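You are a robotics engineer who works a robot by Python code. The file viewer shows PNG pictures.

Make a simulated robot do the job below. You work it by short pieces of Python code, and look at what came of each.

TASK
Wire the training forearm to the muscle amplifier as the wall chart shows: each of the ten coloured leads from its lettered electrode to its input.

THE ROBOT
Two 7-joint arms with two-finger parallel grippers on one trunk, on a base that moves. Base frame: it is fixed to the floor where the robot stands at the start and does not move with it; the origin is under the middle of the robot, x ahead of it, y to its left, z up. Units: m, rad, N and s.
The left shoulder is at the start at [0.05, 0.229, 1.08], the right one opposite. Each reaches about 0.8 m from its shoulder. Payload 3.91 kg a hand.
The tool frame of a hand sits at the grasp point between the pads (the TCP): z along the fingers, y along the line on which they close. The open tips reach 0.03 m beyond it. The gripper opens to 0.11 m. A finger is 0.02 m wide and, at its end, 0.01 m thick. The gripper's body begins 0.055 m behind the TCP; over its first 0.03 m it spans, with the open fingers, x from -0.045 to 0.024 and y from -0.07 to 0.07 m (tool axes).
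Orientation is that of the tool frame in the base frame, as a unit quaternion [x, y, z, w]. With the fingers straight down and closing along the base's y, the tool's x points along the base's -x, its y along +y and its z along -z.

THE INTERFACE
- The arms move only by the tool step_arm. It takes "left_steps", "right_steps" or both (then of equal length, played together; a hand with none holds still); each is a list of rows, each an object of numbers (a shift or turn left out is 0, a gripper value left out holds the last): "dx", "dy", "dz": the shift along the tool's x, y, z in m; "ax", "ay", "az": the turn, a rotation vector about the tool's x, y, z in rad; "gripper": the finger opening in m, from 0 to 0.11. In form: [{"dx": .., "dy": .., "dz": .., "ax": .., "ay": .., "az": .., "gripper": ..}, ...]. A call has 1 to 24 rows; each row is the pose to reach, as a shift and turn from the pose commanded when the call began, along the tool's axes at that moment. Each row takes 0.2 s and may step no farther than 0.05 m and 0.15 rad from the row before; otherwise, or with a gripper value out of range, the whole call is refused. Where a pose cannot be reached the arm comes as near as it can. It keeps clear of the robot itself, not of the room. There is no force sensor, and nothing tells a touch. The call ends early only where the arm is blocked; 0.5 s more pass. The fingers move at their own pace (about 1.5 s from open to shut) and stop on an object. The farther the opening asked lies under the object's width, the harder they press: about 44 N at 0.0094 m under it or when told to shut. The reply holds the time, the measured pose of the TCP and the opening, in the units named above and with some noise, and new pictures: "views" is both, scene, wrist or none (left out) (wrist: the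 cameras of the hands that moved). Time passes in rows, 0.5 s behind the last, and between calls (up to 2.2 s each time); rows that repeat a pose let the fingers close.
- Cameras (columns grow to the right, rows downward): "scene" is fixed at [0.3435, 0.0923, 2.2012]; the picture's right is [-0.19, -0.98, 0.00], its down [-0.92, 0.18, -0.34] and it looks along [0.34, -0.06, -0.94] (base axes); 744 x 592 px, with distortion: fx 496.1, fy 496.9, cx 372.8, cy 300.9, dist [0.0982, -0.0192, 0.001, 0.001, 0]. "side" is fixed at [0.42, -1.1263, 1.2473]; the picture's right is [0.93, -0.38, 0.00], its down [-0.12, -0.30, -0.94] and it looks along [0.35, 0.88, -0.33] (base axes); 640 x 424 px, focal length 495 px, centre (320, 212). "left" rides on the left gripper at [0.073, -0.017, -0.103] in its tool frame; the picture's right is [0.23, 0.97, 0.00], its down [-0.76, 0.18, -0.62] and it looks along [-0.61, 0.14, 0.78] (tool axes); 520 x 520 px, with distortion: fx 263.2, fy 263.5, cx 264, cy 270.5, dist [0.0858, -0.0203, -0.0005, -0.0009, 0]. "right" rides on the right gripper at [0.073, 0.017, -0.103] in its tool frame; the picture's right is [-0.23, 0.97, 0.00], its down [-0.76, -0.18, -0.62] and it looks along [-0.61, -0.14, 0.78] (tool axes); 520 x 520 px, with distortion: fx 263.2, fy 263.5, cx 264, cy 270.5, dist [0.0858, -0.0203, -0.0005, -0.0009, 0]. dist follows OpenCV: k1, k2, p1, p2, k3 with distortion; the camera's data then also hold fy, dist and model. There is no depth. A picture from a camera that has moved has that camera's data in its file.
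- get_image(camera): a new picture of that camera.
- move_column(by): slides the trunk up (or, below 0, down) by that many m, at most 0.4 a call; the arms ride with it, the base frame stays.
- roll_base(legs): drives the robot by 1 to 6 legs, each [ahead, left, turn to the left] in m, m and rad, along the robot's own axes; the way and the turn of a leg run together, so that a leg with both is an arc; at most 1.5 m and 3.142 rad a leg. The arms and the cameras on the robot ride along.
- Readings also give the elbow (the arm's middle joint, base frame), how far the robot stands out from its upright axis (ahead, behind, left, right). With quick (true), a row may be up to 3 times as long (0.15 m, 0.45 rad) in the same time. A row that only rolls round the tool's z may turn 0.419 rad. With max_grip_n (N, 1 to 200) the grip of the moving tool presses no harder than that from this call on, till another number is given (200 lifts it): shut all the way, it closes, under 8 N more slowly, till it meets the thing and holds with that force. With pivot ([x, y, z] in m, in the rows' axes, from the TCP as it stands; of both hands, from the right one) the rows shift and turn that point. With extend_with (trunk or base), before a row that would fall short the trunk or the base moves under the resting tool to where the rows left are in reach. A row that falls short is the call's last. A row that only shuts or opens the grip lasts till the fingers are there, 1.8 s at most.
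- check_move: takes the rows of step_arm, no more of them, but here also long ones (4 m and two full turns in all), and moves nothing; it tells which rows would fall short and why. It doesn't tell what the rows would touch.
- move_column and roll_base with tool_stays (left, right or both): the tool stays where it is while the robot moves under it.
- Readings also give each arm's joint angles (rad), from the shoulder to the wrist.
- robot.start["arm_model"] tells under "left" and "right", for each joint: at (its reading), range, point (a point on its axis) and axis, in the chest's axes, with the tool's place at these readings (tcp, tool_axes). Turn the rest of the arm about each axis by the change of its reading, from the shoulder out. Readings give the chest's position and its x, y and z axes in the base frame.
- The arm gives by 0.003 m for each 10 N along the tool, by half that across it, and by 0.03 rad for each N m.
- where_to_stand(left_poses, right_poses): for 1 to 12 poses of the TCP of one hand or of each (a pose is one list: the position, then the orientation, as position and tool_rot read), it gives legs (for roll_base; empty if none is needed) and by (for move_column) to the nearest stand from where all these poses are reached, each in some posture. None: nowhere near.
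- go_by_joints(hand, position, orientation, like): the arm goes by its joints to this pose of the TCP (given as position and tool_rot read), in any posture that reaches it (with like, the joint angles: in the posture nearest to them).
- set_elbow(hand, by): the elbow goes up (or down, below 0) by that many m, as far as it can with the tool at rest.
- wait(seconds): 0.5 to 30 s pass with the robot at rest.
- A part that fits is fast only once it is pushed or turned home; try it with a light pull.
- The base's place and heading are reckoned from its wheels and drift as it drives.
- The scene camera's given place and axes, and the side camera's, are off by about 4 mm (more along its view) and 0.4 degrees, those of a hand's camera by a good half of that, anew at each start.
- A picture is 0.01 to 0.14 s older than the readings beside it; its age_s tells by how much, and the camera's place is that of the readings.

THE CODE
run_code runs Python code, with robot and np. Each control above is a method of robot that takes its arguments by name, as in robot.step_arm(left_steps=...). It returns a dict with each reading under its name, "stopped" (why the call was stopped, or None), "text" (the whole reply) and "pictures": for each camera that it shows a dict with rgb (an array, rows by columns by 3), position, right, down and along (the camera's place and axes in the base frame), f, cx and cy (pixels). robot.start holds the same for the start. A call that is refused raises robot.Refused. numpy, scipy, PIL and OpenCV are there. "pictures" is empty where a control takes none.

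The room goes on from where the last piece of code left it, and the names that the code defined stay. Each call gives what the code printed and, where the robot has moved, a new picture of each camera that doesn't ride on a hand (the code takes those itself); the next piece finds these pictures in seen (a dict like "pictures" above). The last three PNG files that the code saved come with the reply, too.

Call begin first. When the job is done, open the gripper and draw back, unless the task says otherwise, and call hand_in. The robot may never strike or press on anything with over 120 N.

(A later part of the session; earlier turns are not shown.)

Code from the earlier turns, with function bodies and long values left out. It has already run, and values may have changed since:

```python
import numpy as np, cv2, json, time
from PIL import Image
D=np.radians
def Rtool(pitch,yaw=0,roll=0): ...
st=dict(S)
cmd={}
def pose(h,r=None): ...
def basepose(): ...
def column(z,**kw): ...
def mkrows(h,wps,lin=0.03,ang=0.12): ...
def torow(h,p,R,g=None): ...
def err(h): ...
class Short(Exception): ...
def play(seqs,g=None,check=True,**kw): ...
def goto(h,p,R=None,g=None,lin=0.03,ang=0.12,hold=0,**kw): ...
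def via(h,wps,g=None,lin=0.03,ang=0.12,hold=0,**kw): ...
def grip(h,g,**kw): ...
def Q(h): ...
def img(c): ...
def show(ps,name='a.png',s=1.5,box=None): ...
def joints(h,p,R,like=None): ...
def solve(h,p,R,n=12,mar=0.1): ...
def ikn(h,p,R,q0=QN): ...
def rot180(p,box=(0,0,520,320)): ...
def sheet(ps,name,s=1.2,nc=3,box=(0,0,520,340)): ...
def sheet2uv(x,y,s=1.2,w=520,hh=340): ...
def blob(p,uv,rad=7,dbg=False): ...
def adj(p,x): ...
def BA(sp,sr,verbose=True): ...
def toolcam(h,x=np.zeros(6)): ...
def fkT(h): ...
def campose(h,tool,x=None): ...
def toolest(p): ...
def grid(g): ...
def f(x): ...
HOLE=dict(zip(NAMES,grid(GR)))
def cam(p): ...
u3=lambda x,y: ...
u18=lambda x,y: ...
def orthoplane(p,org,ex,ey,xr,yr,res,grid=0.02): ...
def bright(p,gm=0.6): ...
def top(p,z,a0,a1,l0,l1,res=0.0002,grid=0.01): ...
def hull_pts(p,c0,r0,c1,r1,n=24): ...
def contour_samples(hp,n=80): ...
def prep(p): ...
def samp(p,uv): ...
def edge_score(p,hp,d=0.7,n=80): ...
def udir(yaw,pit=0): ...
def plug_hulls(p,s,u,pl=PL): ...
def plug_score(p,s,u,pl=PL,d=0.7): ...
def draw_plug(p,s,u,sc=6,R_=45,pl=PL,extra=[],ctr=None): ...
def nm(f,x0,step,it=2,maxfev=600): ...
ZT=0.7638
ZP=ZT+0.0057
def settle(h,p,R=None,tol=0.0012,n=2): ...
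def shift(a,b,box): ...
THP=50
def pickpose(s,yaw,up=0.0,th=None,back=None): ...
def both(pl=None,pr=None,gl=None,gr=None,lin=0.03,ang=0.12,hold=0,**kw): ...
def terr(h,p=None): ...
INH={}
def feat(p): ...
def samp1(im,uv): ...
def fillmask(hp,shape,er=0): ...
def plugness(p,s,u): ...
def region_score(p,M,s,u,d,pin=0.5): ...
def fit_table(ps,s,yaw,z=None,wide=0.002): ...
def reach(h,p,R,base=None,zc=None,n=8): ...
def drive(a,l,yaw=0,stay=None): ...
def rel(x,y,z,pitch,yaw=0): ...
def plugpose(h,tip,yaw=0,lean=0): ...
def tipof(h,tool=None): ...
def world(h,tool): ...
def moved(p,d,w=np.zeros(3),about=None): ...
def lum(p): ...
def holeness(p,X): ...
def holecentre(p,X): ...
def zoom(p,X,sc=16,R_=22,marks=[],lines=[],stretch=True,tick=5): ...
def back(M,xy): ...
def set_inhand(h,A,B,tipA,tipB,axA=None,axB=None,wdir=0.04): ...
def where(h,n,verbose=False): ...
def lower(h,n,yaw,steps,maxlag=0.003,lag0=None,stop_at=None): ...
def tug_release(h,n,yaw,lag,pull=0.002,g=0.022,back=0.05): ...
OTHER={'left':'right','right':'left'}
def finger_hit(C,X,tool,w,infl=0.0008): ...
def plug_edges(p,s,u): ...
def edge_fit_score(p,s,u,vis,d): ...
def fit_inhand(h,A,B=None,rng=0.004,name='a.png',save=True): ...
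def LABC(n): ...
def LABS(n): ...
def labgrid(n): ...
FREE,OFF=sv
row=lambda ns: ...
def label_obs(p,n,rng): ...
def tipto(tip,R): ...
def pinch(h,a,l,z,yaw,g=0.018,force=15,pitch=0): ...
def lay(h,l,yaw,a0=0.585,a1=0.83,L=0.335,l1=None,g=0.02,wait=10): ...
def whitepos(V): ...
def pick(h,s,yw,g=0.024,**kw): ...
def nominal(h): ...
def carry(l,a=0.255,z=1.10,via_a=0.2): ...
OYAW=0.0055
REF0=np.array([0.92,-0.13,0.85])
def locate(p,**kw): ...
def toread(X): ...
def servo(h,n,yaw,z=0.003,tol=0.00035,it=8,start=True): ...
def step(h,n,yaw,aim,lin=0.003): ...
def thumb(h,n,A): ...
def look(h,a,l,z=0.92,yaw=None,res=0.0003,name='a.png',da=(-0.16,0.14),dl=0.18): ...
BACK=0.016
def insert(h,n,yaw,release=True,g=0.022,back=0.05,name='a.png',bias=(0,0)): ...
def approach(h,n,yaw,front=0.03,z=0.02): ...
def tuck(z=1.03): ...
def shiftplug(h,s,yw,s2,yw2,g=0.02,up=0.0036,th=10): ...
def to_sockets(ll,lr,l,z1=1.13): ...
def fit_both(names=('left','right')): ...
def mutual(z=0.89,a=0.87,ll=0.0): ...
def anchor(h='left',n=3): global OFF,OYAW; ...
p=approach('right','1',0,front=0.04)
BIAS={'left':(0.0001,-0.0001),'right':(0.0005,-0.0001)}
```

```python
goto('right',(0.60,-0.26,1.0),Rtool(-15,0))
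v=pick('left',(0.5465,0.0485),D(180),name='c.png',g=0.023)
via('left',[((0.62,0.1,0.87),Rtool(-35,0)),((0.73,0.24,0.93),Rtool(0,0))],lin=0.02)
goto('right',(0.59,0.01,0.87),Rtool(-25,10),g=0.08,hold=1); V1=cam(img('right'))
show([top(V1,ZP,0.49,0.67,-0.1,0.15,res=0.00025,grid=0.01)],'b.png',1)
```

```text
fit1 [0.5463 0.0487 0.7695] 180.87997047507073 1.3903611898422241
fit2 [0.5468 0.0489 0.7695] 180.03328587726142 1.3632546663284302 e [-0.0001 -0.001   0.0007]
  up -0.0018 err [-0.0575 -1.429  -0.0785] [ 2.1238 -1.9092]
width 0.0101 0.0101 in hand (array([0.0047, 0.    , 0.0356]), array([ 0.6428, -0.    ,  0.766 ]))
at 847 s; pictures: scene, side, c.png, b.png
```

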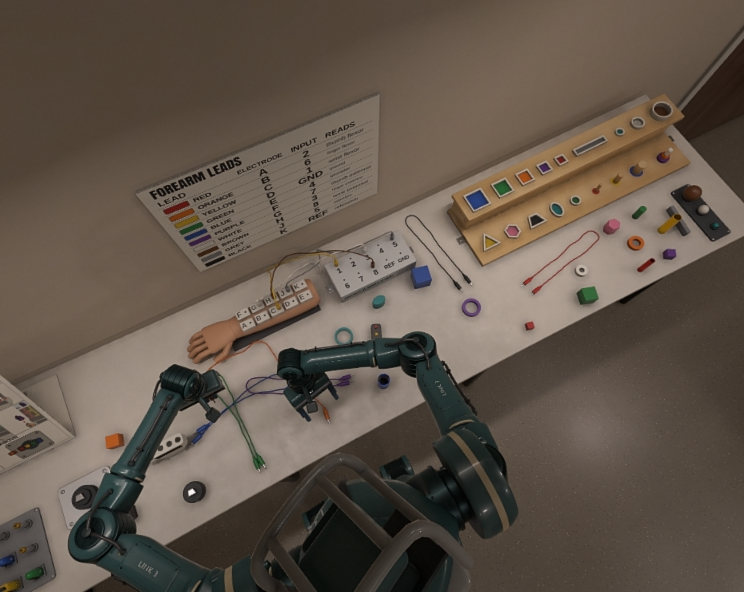

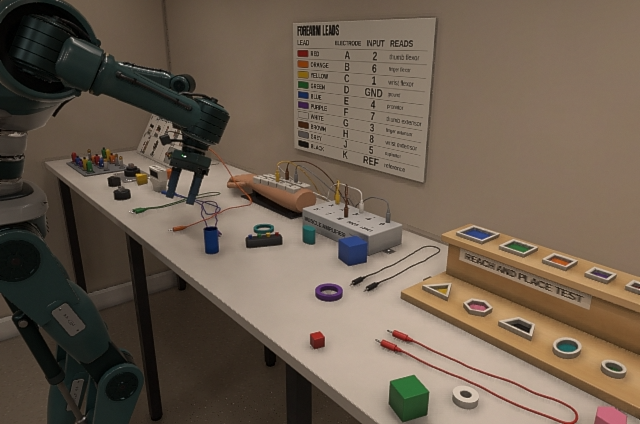

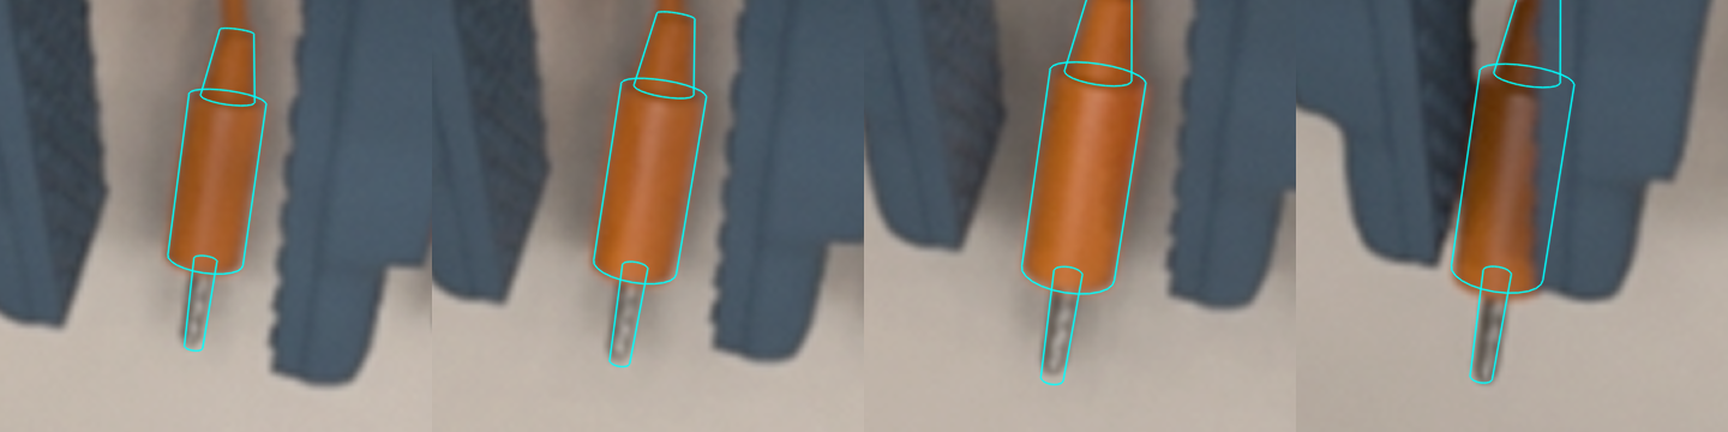

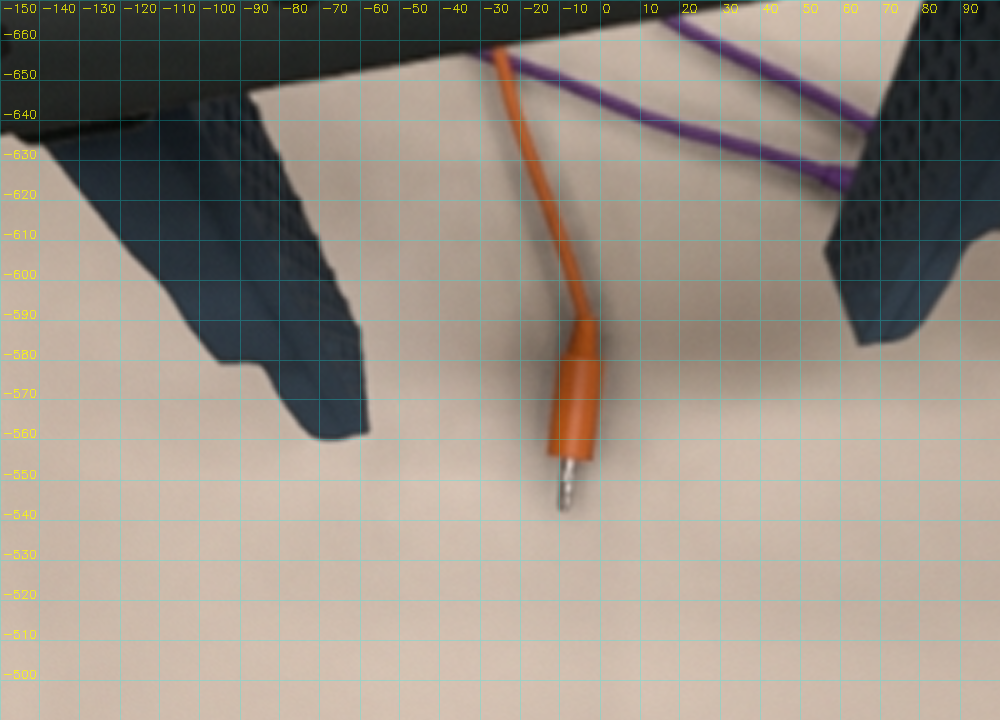

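```python
v=pick('right',(0.5555,0.008),D(174),back=0.015,name='c.png')
assert 0.0095<st['right_width']<0.0115
goto('right',(0.59,-0.02,0.93),Rtool(-15,0),lin=0.02)
both(((0.72,0.24,1.08),Rtool(20,0)),((0.65,-0.08,1.08),Rtool(20,0)),lin=0.02)
to_sockets(0.10,-0.21,l=-0.10)
V=mutual(ll=0.04,a=0.862)
```

```text
fit1 [0.5582 0.0067 0.7695] 174.18657154959848 1.3810133934020996
fit2 [0.5577 0.0072 0.7695] 173.9782462263561 1.3505967855453491 e [0.0017 0.0001 0.    ]
  up -0.002 err [ 2.4527 -0.8533  0.7295] [-0.2704 -3.2446]
width 0.0107 0.0106 in hand (array([0.004 , 0.    , 0.0348]), array([0.6428, 0.    , 0.766 ]))
base [ 0.2035 -0.1044 -0.0037] 1.2366
base [ 0.252  -0.0926 -0.0107] 1.2369
OFF [-0.005  -0.0144  0.    ] 0.02218713118901721
  locate left LC LD LE LH LJ LK L1 L6 L7 D E K 6 7 res 0.41 corr [ 0.1 -0.   0.4 -0.7  2.7  0.3]
  locate right LE L1 L2 L6 B D E 2 6 7 res 0.37 corr [-0.2 -1.2 -0.3  2.1 -1.3  0.3]
  in hand [ 4.1683  0.1272 38.5989] angle 40.6 0.5 tip change [-0.3702  0.2517  0.9099] score 460
   left finger clearance 3.9, grip depth 4.2
  in hand [ 3.2283 -0.4883 39.8013] angle 40.2 -0.8 tip change [-0.7356 -0.692   2.9352] score 436
   right finger clearance 4.3, grip depth 2.8
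at 875 s; pictures: scene, side, c.png, b.png, a.png
```

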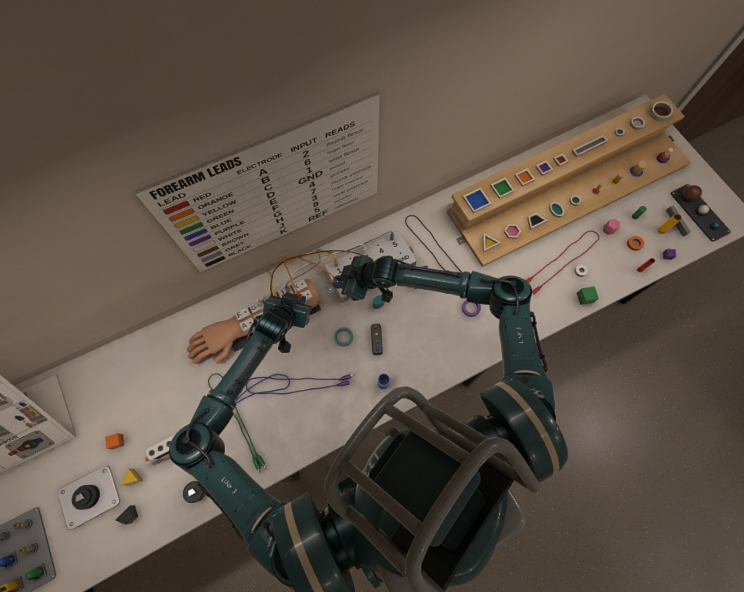

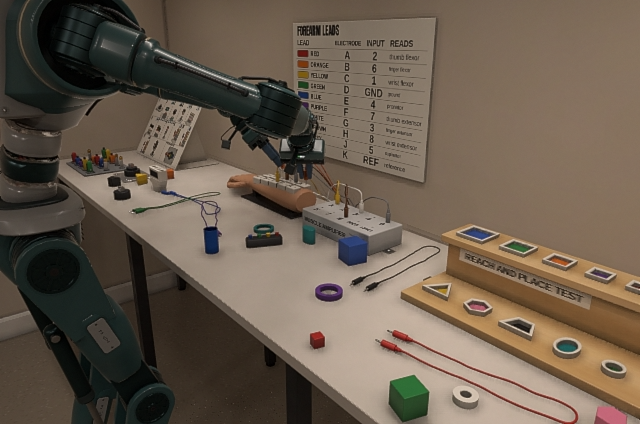

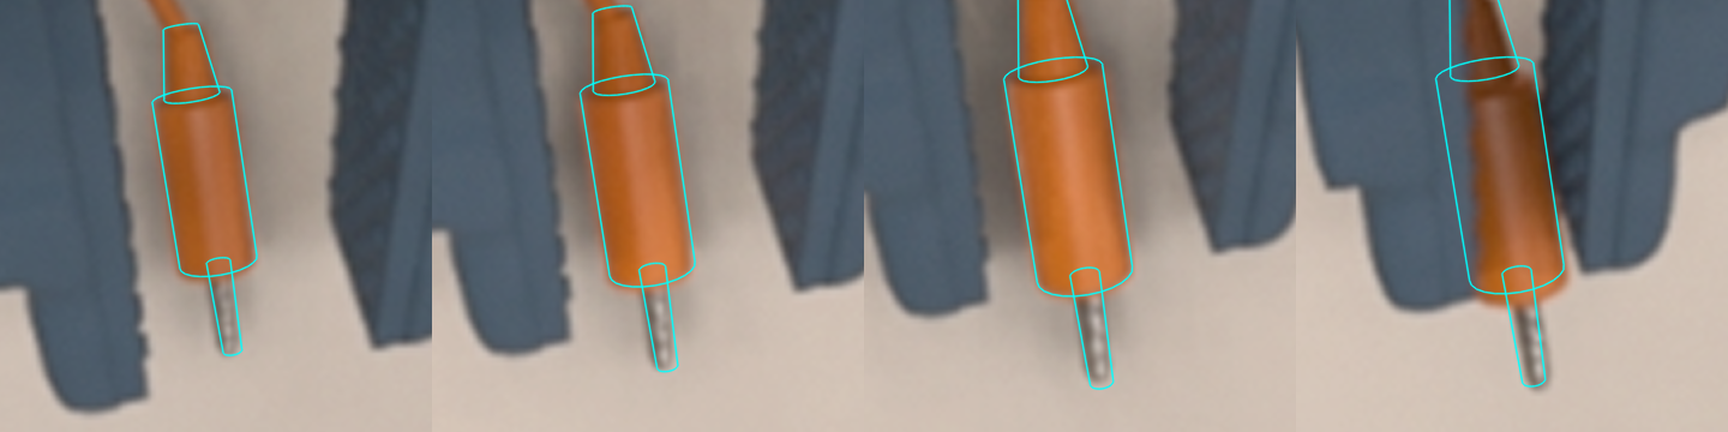

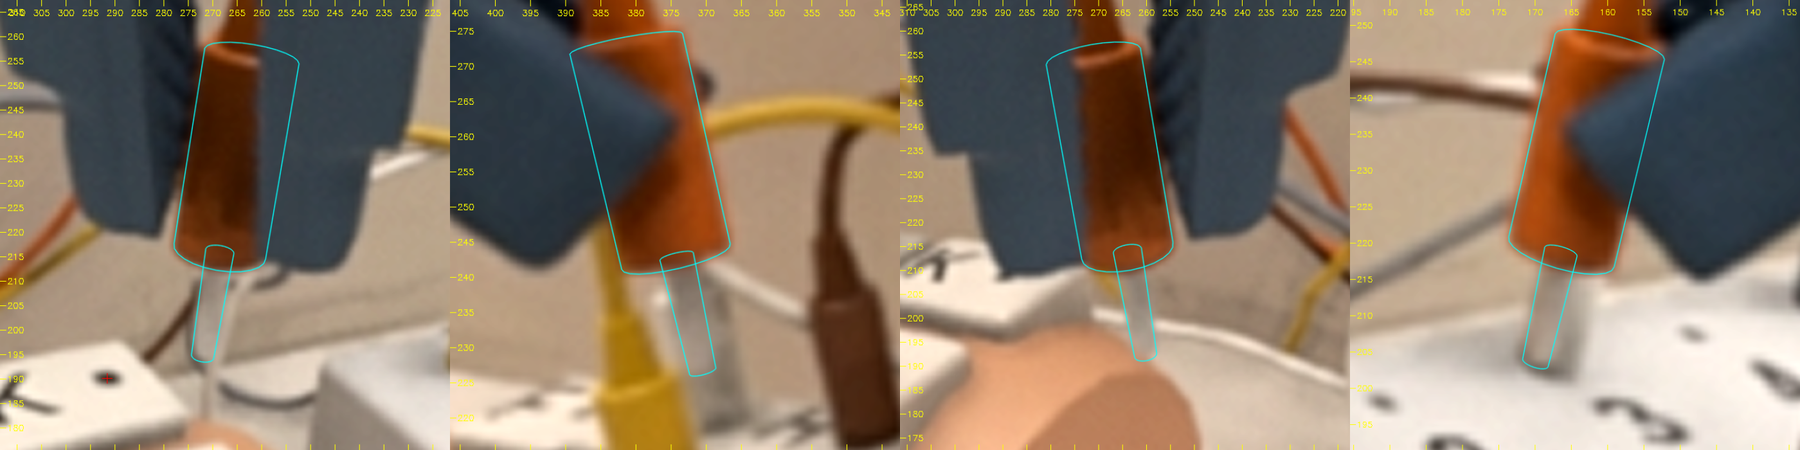

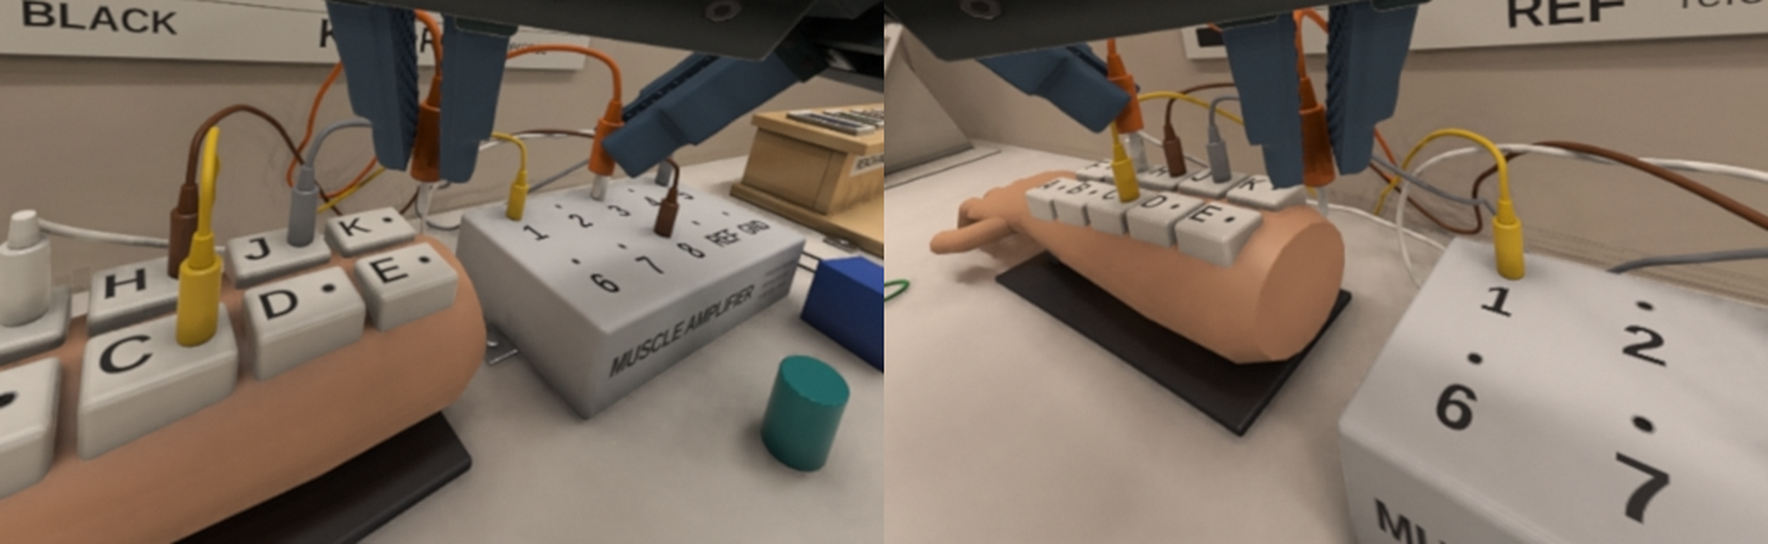

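```python
both(plugpose('left',(0.88,-0.06,0.97),-25),plugpose('right',(0.88,-0.21,0.90),20),lin=0.015)
via('left',[plugpose('left',(0.95,0.05,0.97),-10),plugpose('left',toread(HOLE['B'])+[0,0,0.07],-10)],lin=0.015)
p=approach('left','B',-10,front=0.0); P1=p
insert('left','B',-10,name='c.png',bias=BIAS['left'])
goto('left',(0.76,0.12,0.97),Rtool(30,-10))
p=approach('right','6',5,front=0.0); show([rot180(P1),rot180(p)],'b.png',1.7)
insert('right','6',5,bias=BIAS['right'])
tuck()
```

```text
hover [ 1.5785 -0.285   4.9654] 14
  hover [ 1.4444 -0.0128  3.6653] 13
  hover [-0.2073  0.5078  1.8263] 12
  down [-0.0666  0.6734  0.605 ] lag [-0.1666  0.7734 -0.595 ]
  down [-0.2011  0.6044 -1.0045] lag [-0.3011  0.7044 -0.4045]
  down [-0.39    0.0751 -2.003 ] lag [-0.49    0.1751 -0.003 ]
  down [-0.2696  0.094  -2.5061] lag [-0.3696  0.194   0.6939]
  down [-0.2586  0.0349 -4.0423] lag [-0.3586  0.1349  0.1577]
  push (depth/lag) -6.8/0.7 -8.7/1.8 -9.3/4.2 -9.5/5.5 -12.4/4.1 -13.4/4.6 -14.1/5.4 -14.1/6.9 side [-0.0481  0.0373]
  pulled: tip [ -0.1201   0.0155 -14.131 ] lag [ 0.0092 -0.002  -1.9903]
  hover [ 1.4402 -0.3961  6.0456] 11
  hover [ 1.1297 -0.1416  3.7748] 11
  hover [ 0.5188 -0.4357  3.1634] 10
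  down [ 0.2797 -1.3001  0.9193] lag [-0.2203 -1.2001 -0.2807]
  down [ 0.4327 -0.5758 -1.2818] lag [-0.0673 -0.4758 -0.6818]
  down [ 0.4698 -0.1764 -2.4091] lag [-0.0302 -0.0764 -0.4091]
  down [ 0.5305 -0.1998 -2.6478] lag [ 0.0305 -0.0998  0.5522]
  push (depth/lag) -6.4/1.1 -7.5/3.0 -8.7/4.8 -9.6/5.4 -10.1/6.4 -13.3/4.7 -14.1/5.4 -14.1/6.9 side [ 0.5396 -0.0146]
  pulled: tip [  0.4153  -0.0096 -14.0844] lag [ 0.1501  0.0903 -2.013 ]
at 913 s; pictures: scene, side, c.png, b.png, a.png
```

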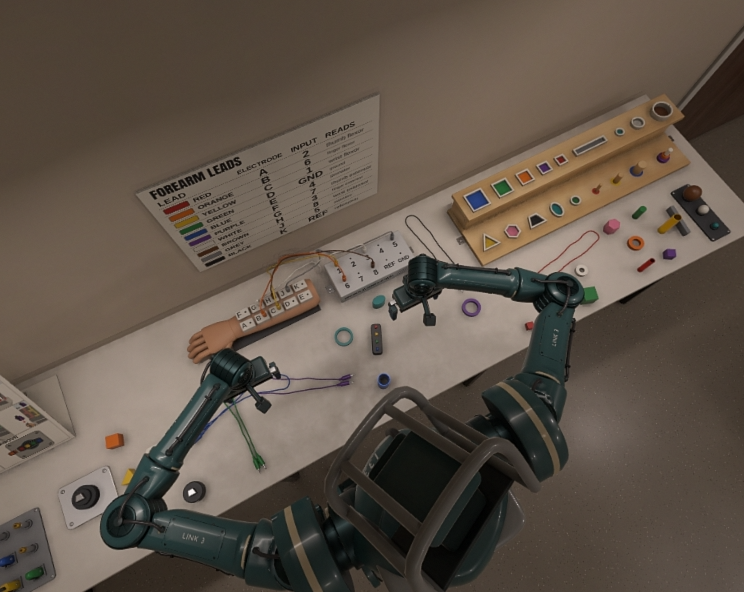

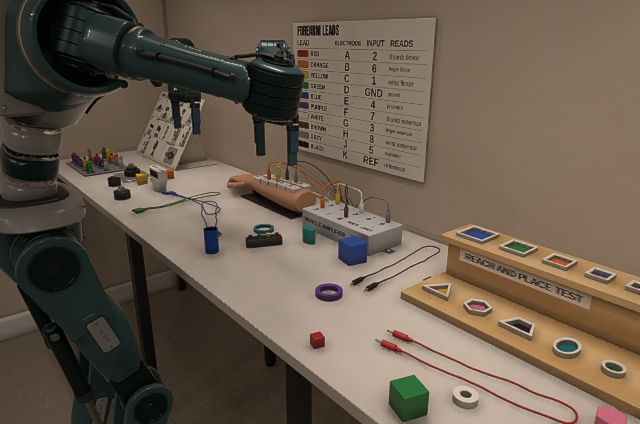

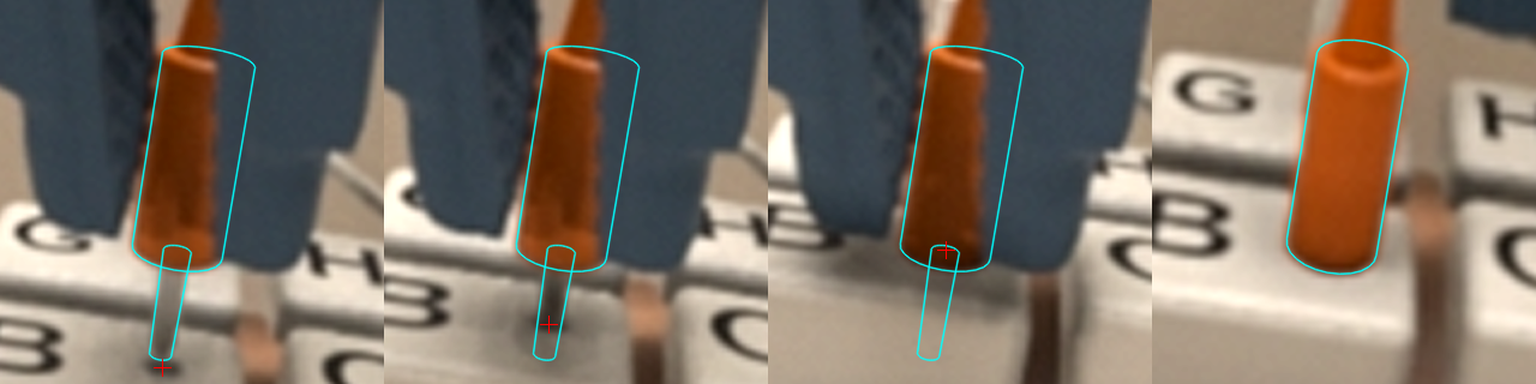

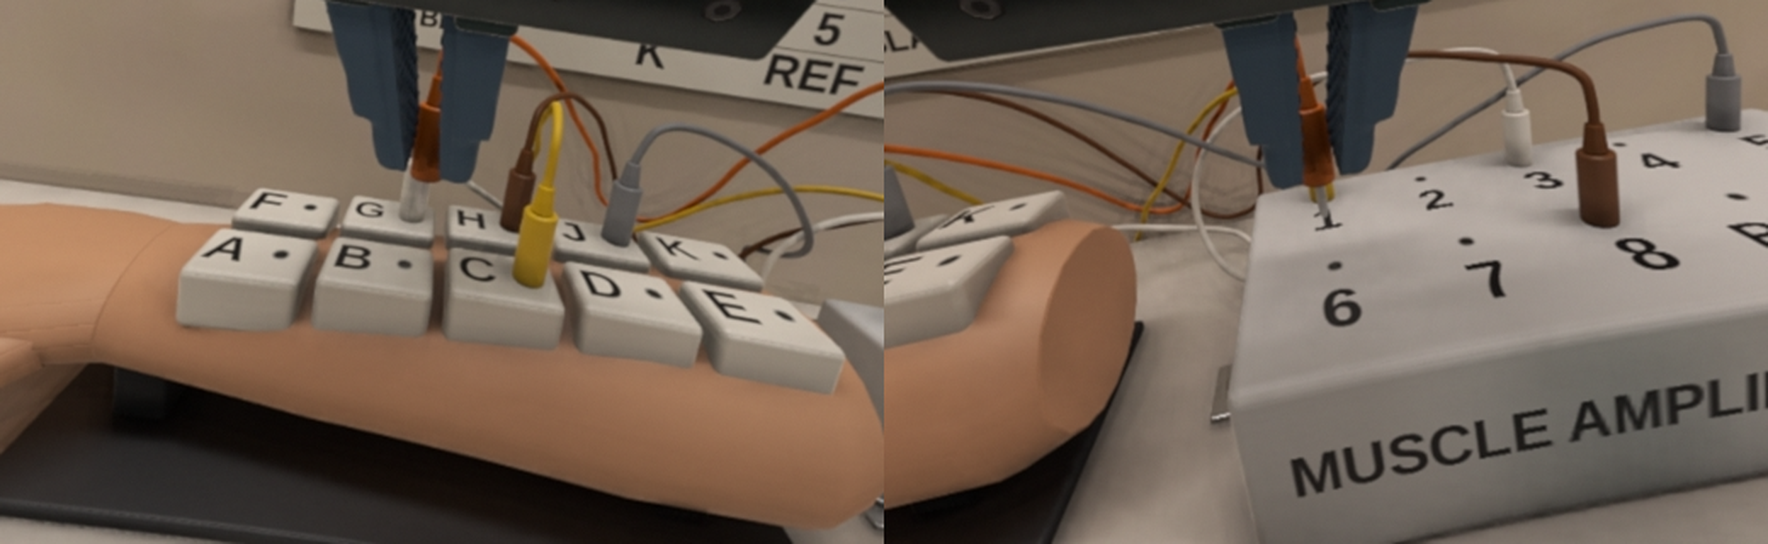

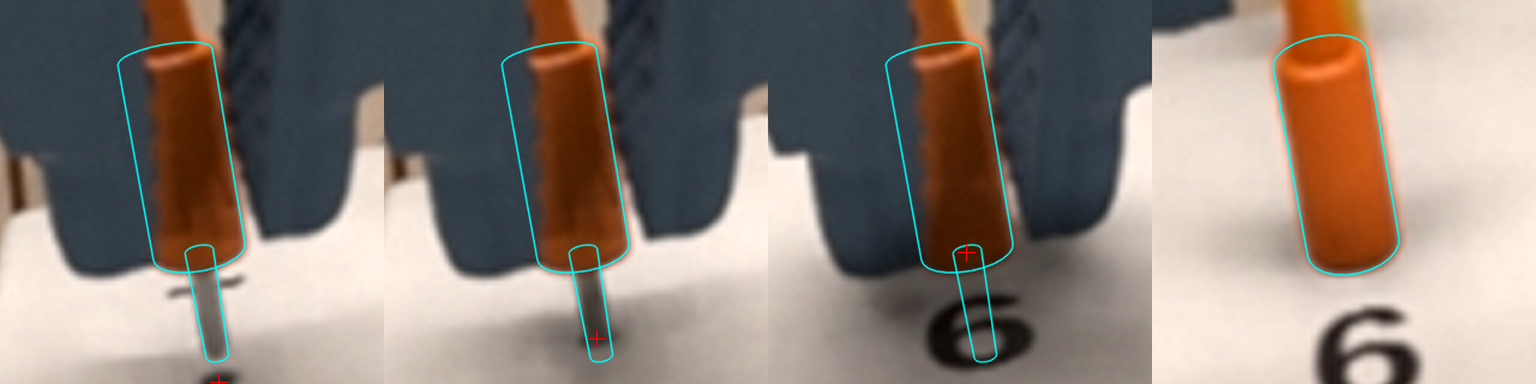

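```python
print(basepose(), pose('left')[0], pose('right')[0])
print(FREE)
print(HOLE)
import inspect
```

```text
[ 0.2523 -0.0926 -0.0107] [0.6747 0.1217 1.0327] [ 0.6701 -0.3177  1.028 ]
{'2', 'A', 'GND', 'E', 'REF', '7', 'D', '4', 'K', 'F'}
{'A': array([0.8917, 0.0905, 0.8388]), 'B': array([0.8919, 0.0455, 0.8419]), 'C': array([0.8921, 0.0005, 0.8449]), 'D': array([ 0.8924, -0.0445,  0.847 ]), 'E': array([ 0.8926, -0.0895,  0.8477]), 'F': array([0.9277, 0.0907, 0.8388]), 'G': array([0.9279, 0.0457, 0.8419]), 'H': array([0.9281, 0.0007, 0.8449]), 'J': array([ 0.9284, -0.0443,  0.847 ]), 'K': array([ 0.9286, -0.0893,  0.8477]), '1': array([ 0.9513, -0.2084,  0.8157]), '2': array([ 0.9517, -0.2564,  0.8157]), '3': array([ 0.9521, -0.3044,  0.8157]), '4': array([ 0.9524, -0.3524,  0.8157]), '5': array([ 0.9528, -0.4004,  0.8157]), '6': array([ 0.8963, -0.2089,  0.8157]), '7': array([ 0.8967, -0.2568,  0.8157]), '8': array([ 0.8971, -0.3048,  0.8157]), 'REF': array([ 0.8974, -0.3528,  0.8157]), 'GND': array([ 0.8978, -0.4008,  0.8157])}
at 913 s; pictures: none, as the robot has not moved
```

```python
S=img('scene'); Sd=img('side')
show([top(S,ZT,0.42,1.1,-1.1,0.6,res=0.0012,grid=0.1)],'a.png',1)
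show([S],'b.png',1.6); show([Sd],'c.png',1.8)
```

```text
at 913 s; pictures: a.png, b.png, c.png
```

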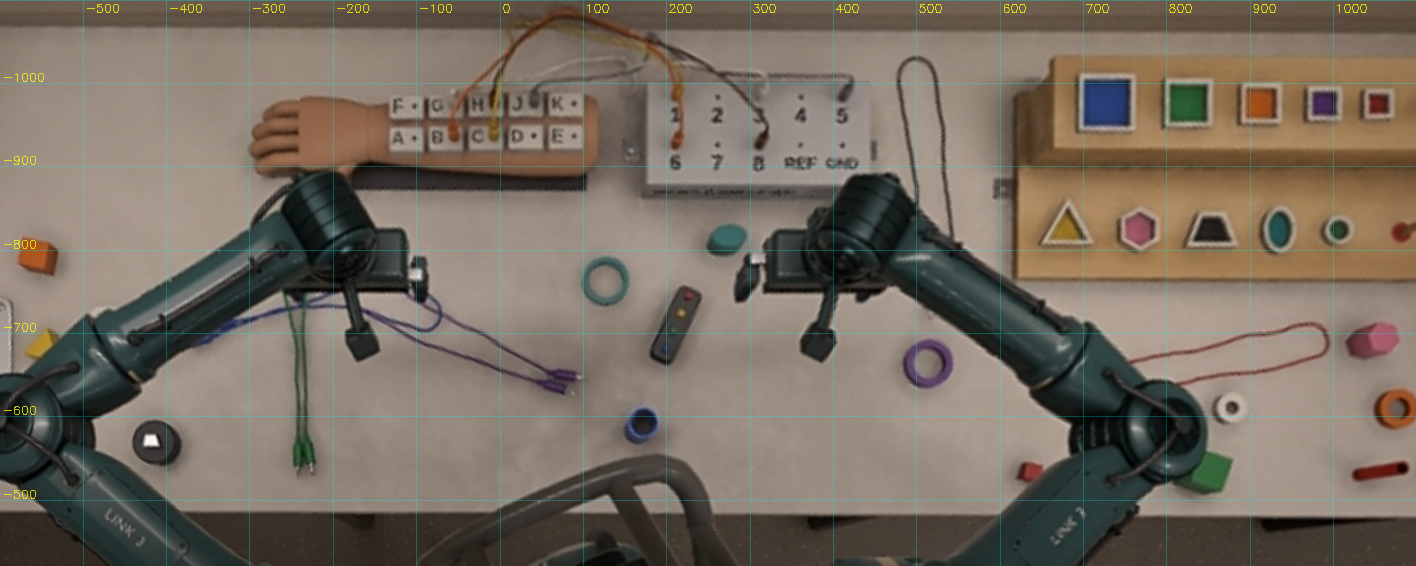

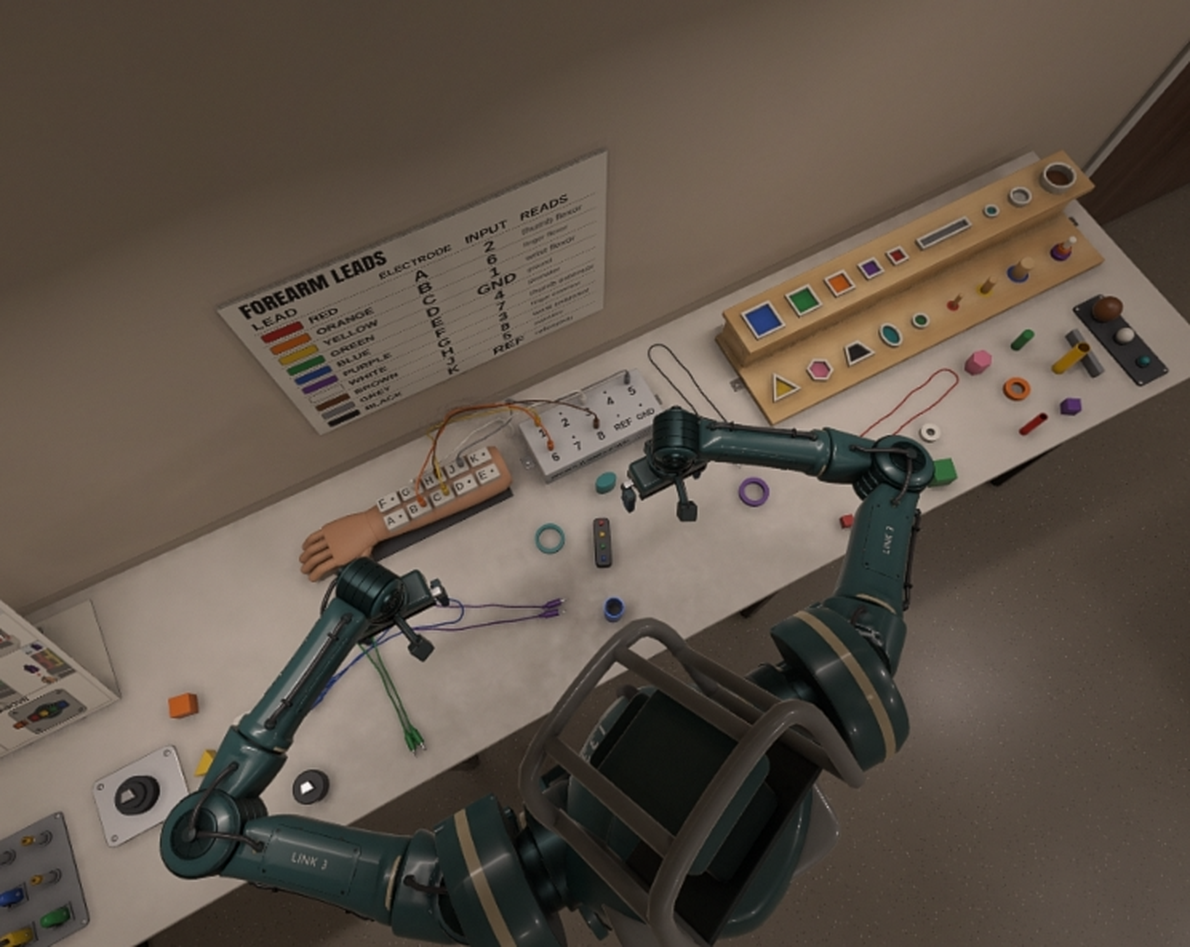

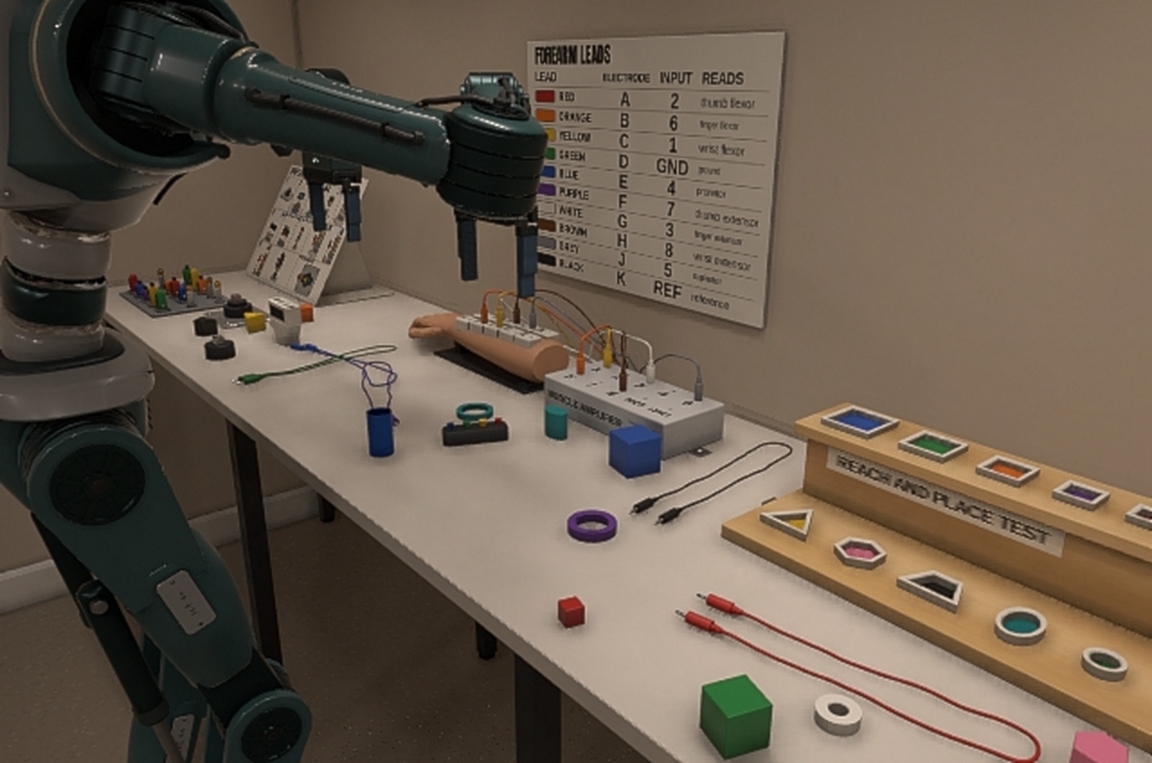

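```python
print(THP,BACK,st['chest position'])
drive(0.19,-0.09,0); drive(0.19,-0.74,0)
V=look('right',0.66,-0.95,z=0.93,da=(-0.14,0.16),dl=0.2); show([V],'b.png',1.5)
```

```text
50 0.016 [0.273, -0.0162, 1.2489]
base [ 0.1972 -0.095  -0.0087] 1.249
base [ 0.1848 -0.734  -0.0237] 1.2491
at 922 s; pictures: scene, side, a.png, b.png
```

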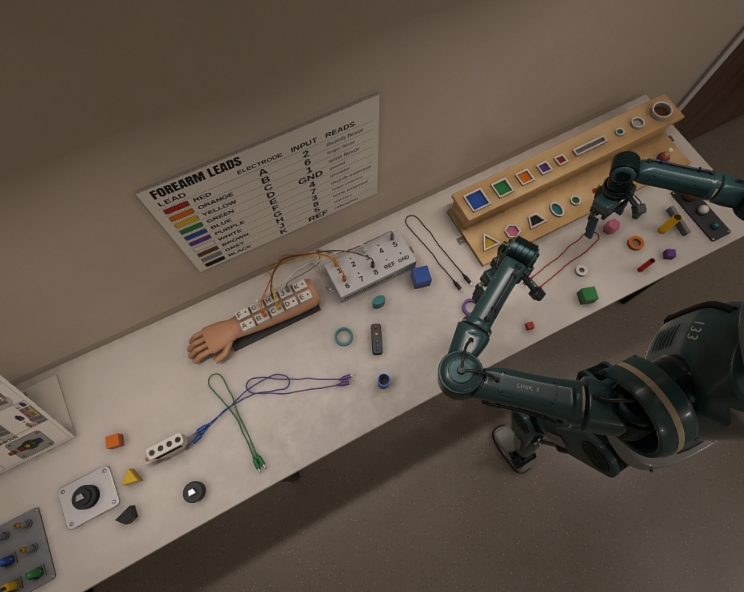

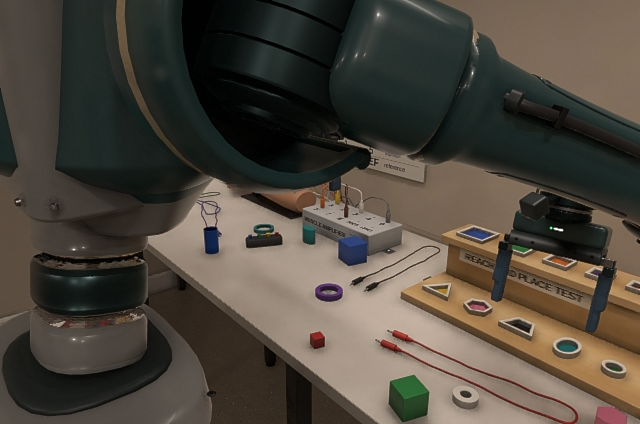

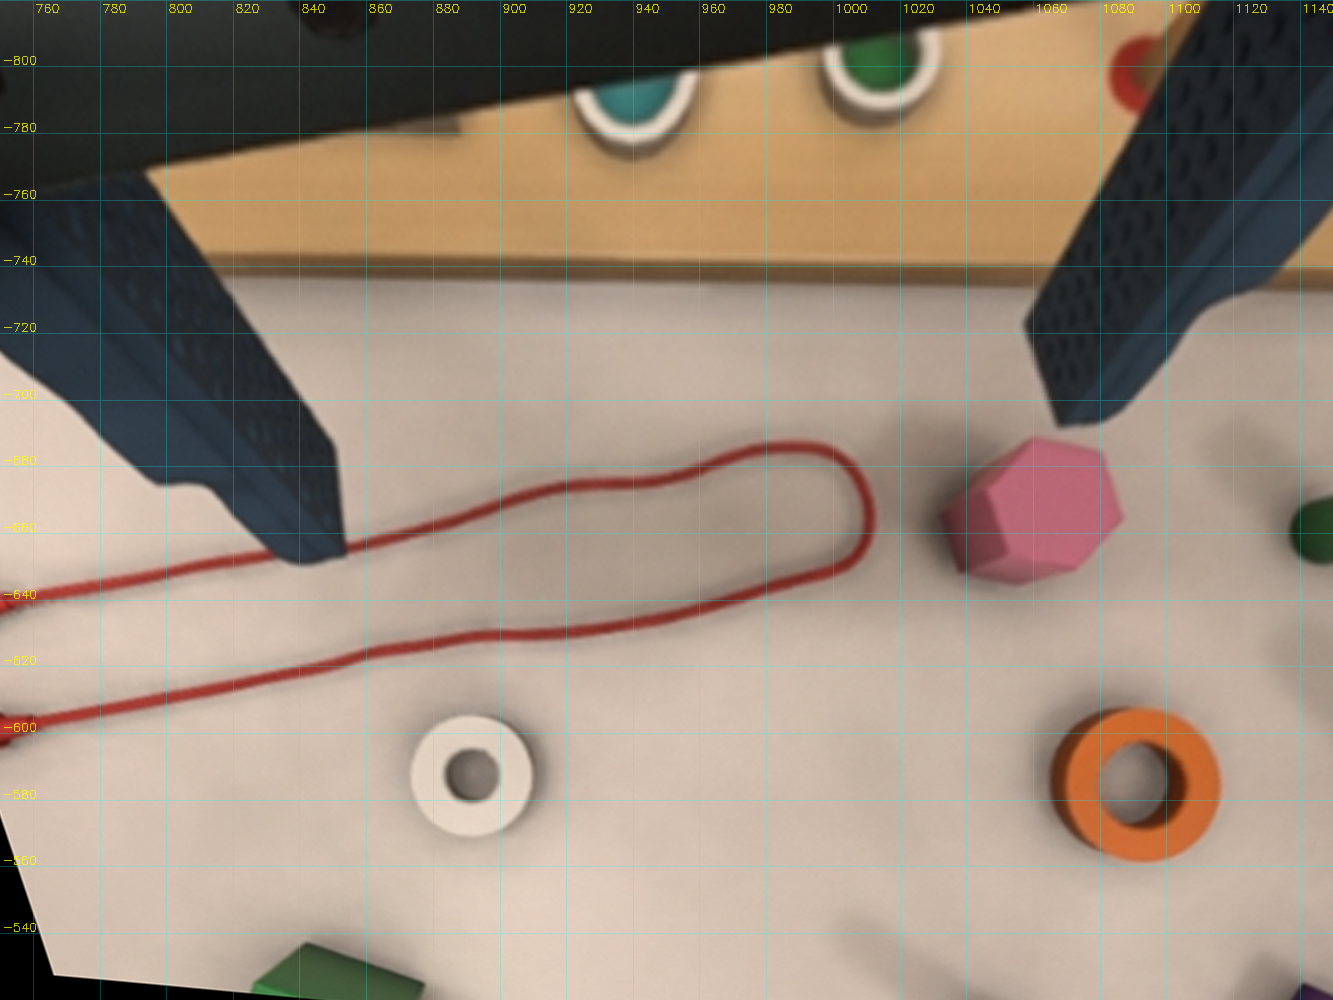

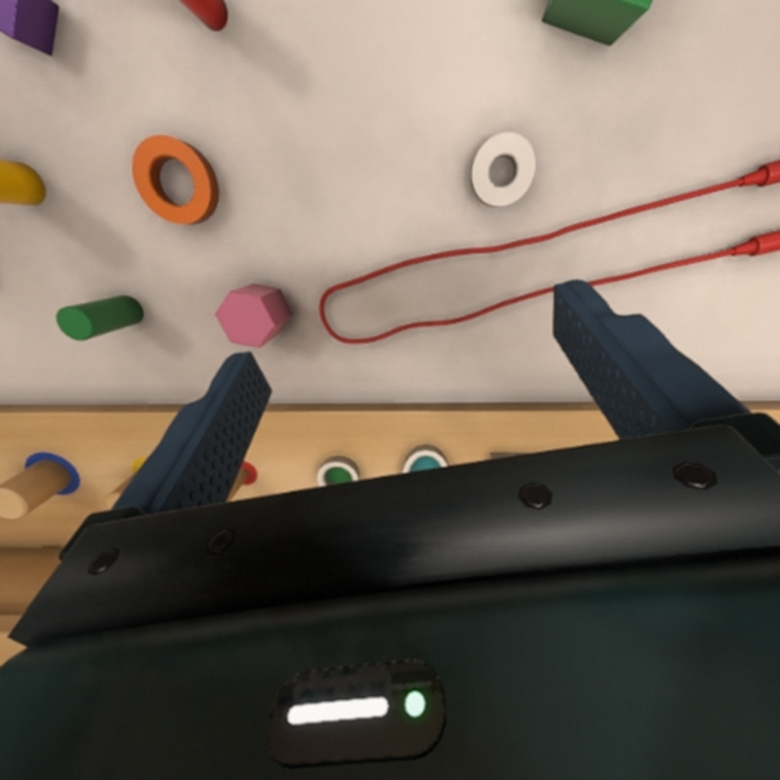

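```python
Rg=Rtool(0,20); grip('right',0.014)
goto('right',tipto((0.673,-1.006,ZT+0.045),Rg),Rg,g=0.014,hold=2); V=cam(img('right'))
show([top(V,ZT+0.0015,0.62,0.73,-1.08,-0.94,res=0.00015,grid=0.01)],'a.png',1); show([V],'b.png',1.5); print(V['tool'][0],cmd['right'][0])
```

```text
[ 0.6726 -1.0049  0.836 ] [ 0.673  -1.006   0.8356]
at 926 s; pictures: scene, side, a.png, b.png
```

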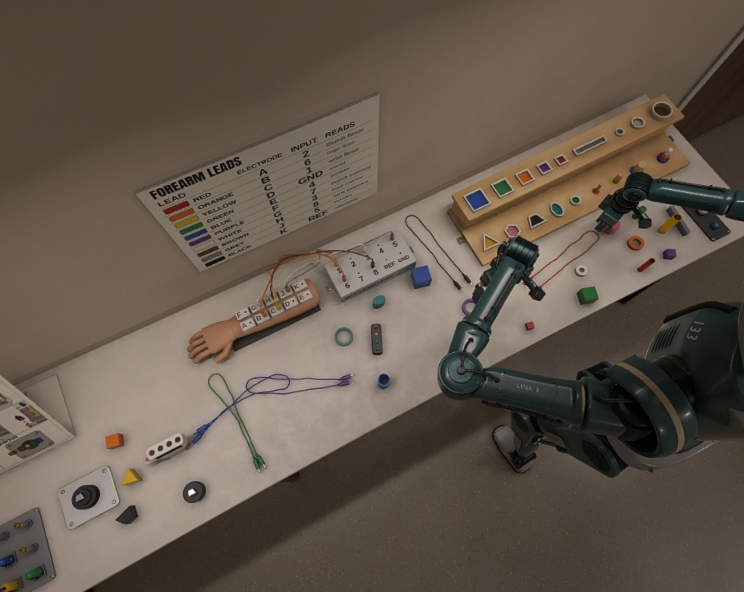

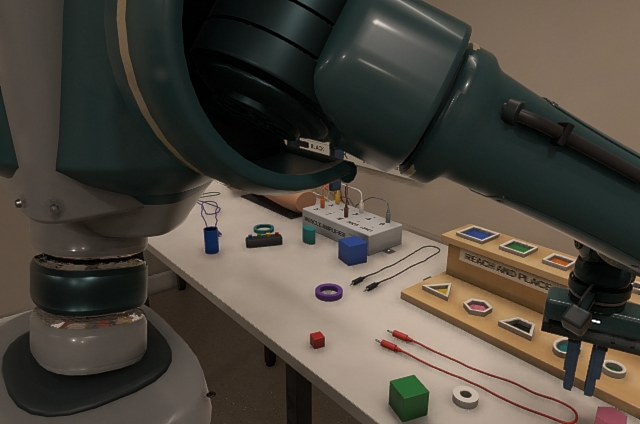

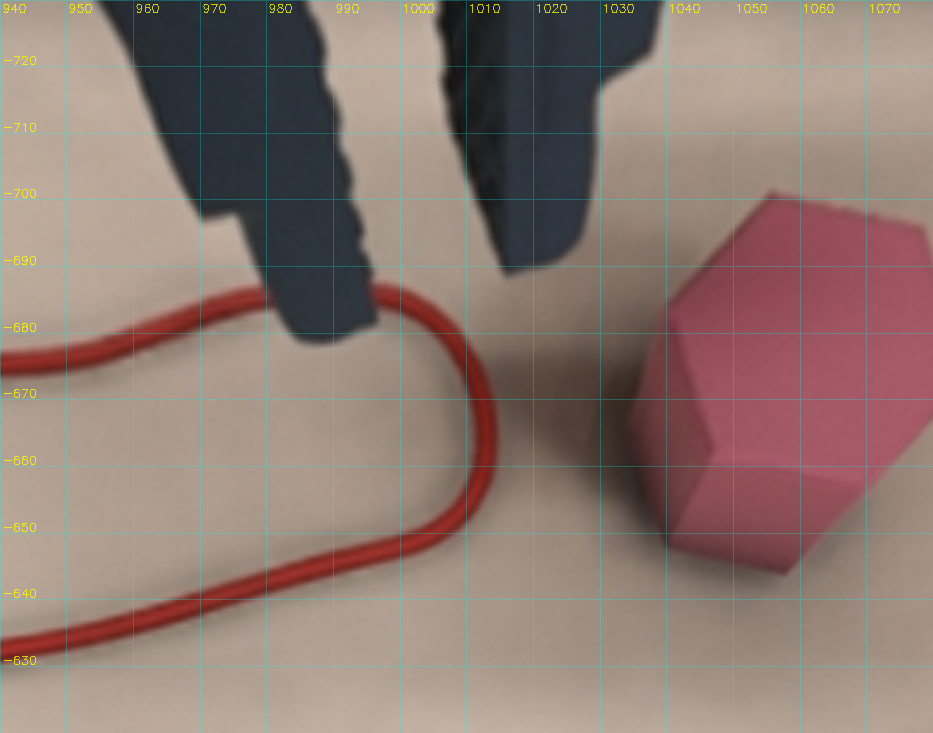

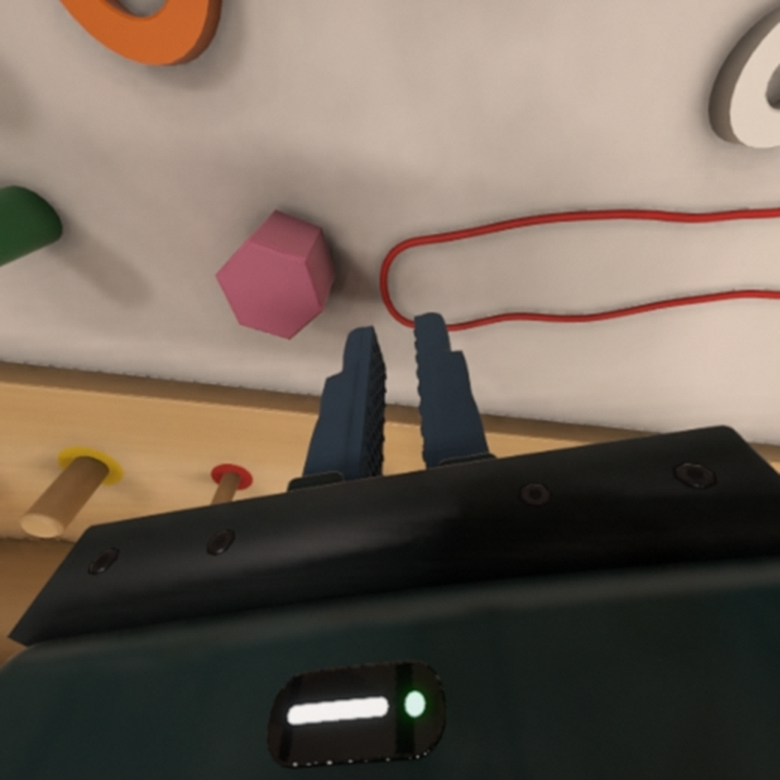

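```python
Rg,p=pinch('right',0.670,-1.0098,ZT-0.0007,12,g=0.014)
P=lambda a,l,z:(tipto((a,l,z),Rg),Rg)
via('right',[P(0.668,-1.00,ZT+0.03),P(0.665,-0.975,ZT+0.10)],lin=0.012,hold=1)
V=img('right'); show([p,V],'a.png',1.2); print(st['right_width'])
```

```text
err [1.7533 2.3279 1.7   ]
width 0.003
0.003
at 932 s; pictures: scene, side, a.png
```

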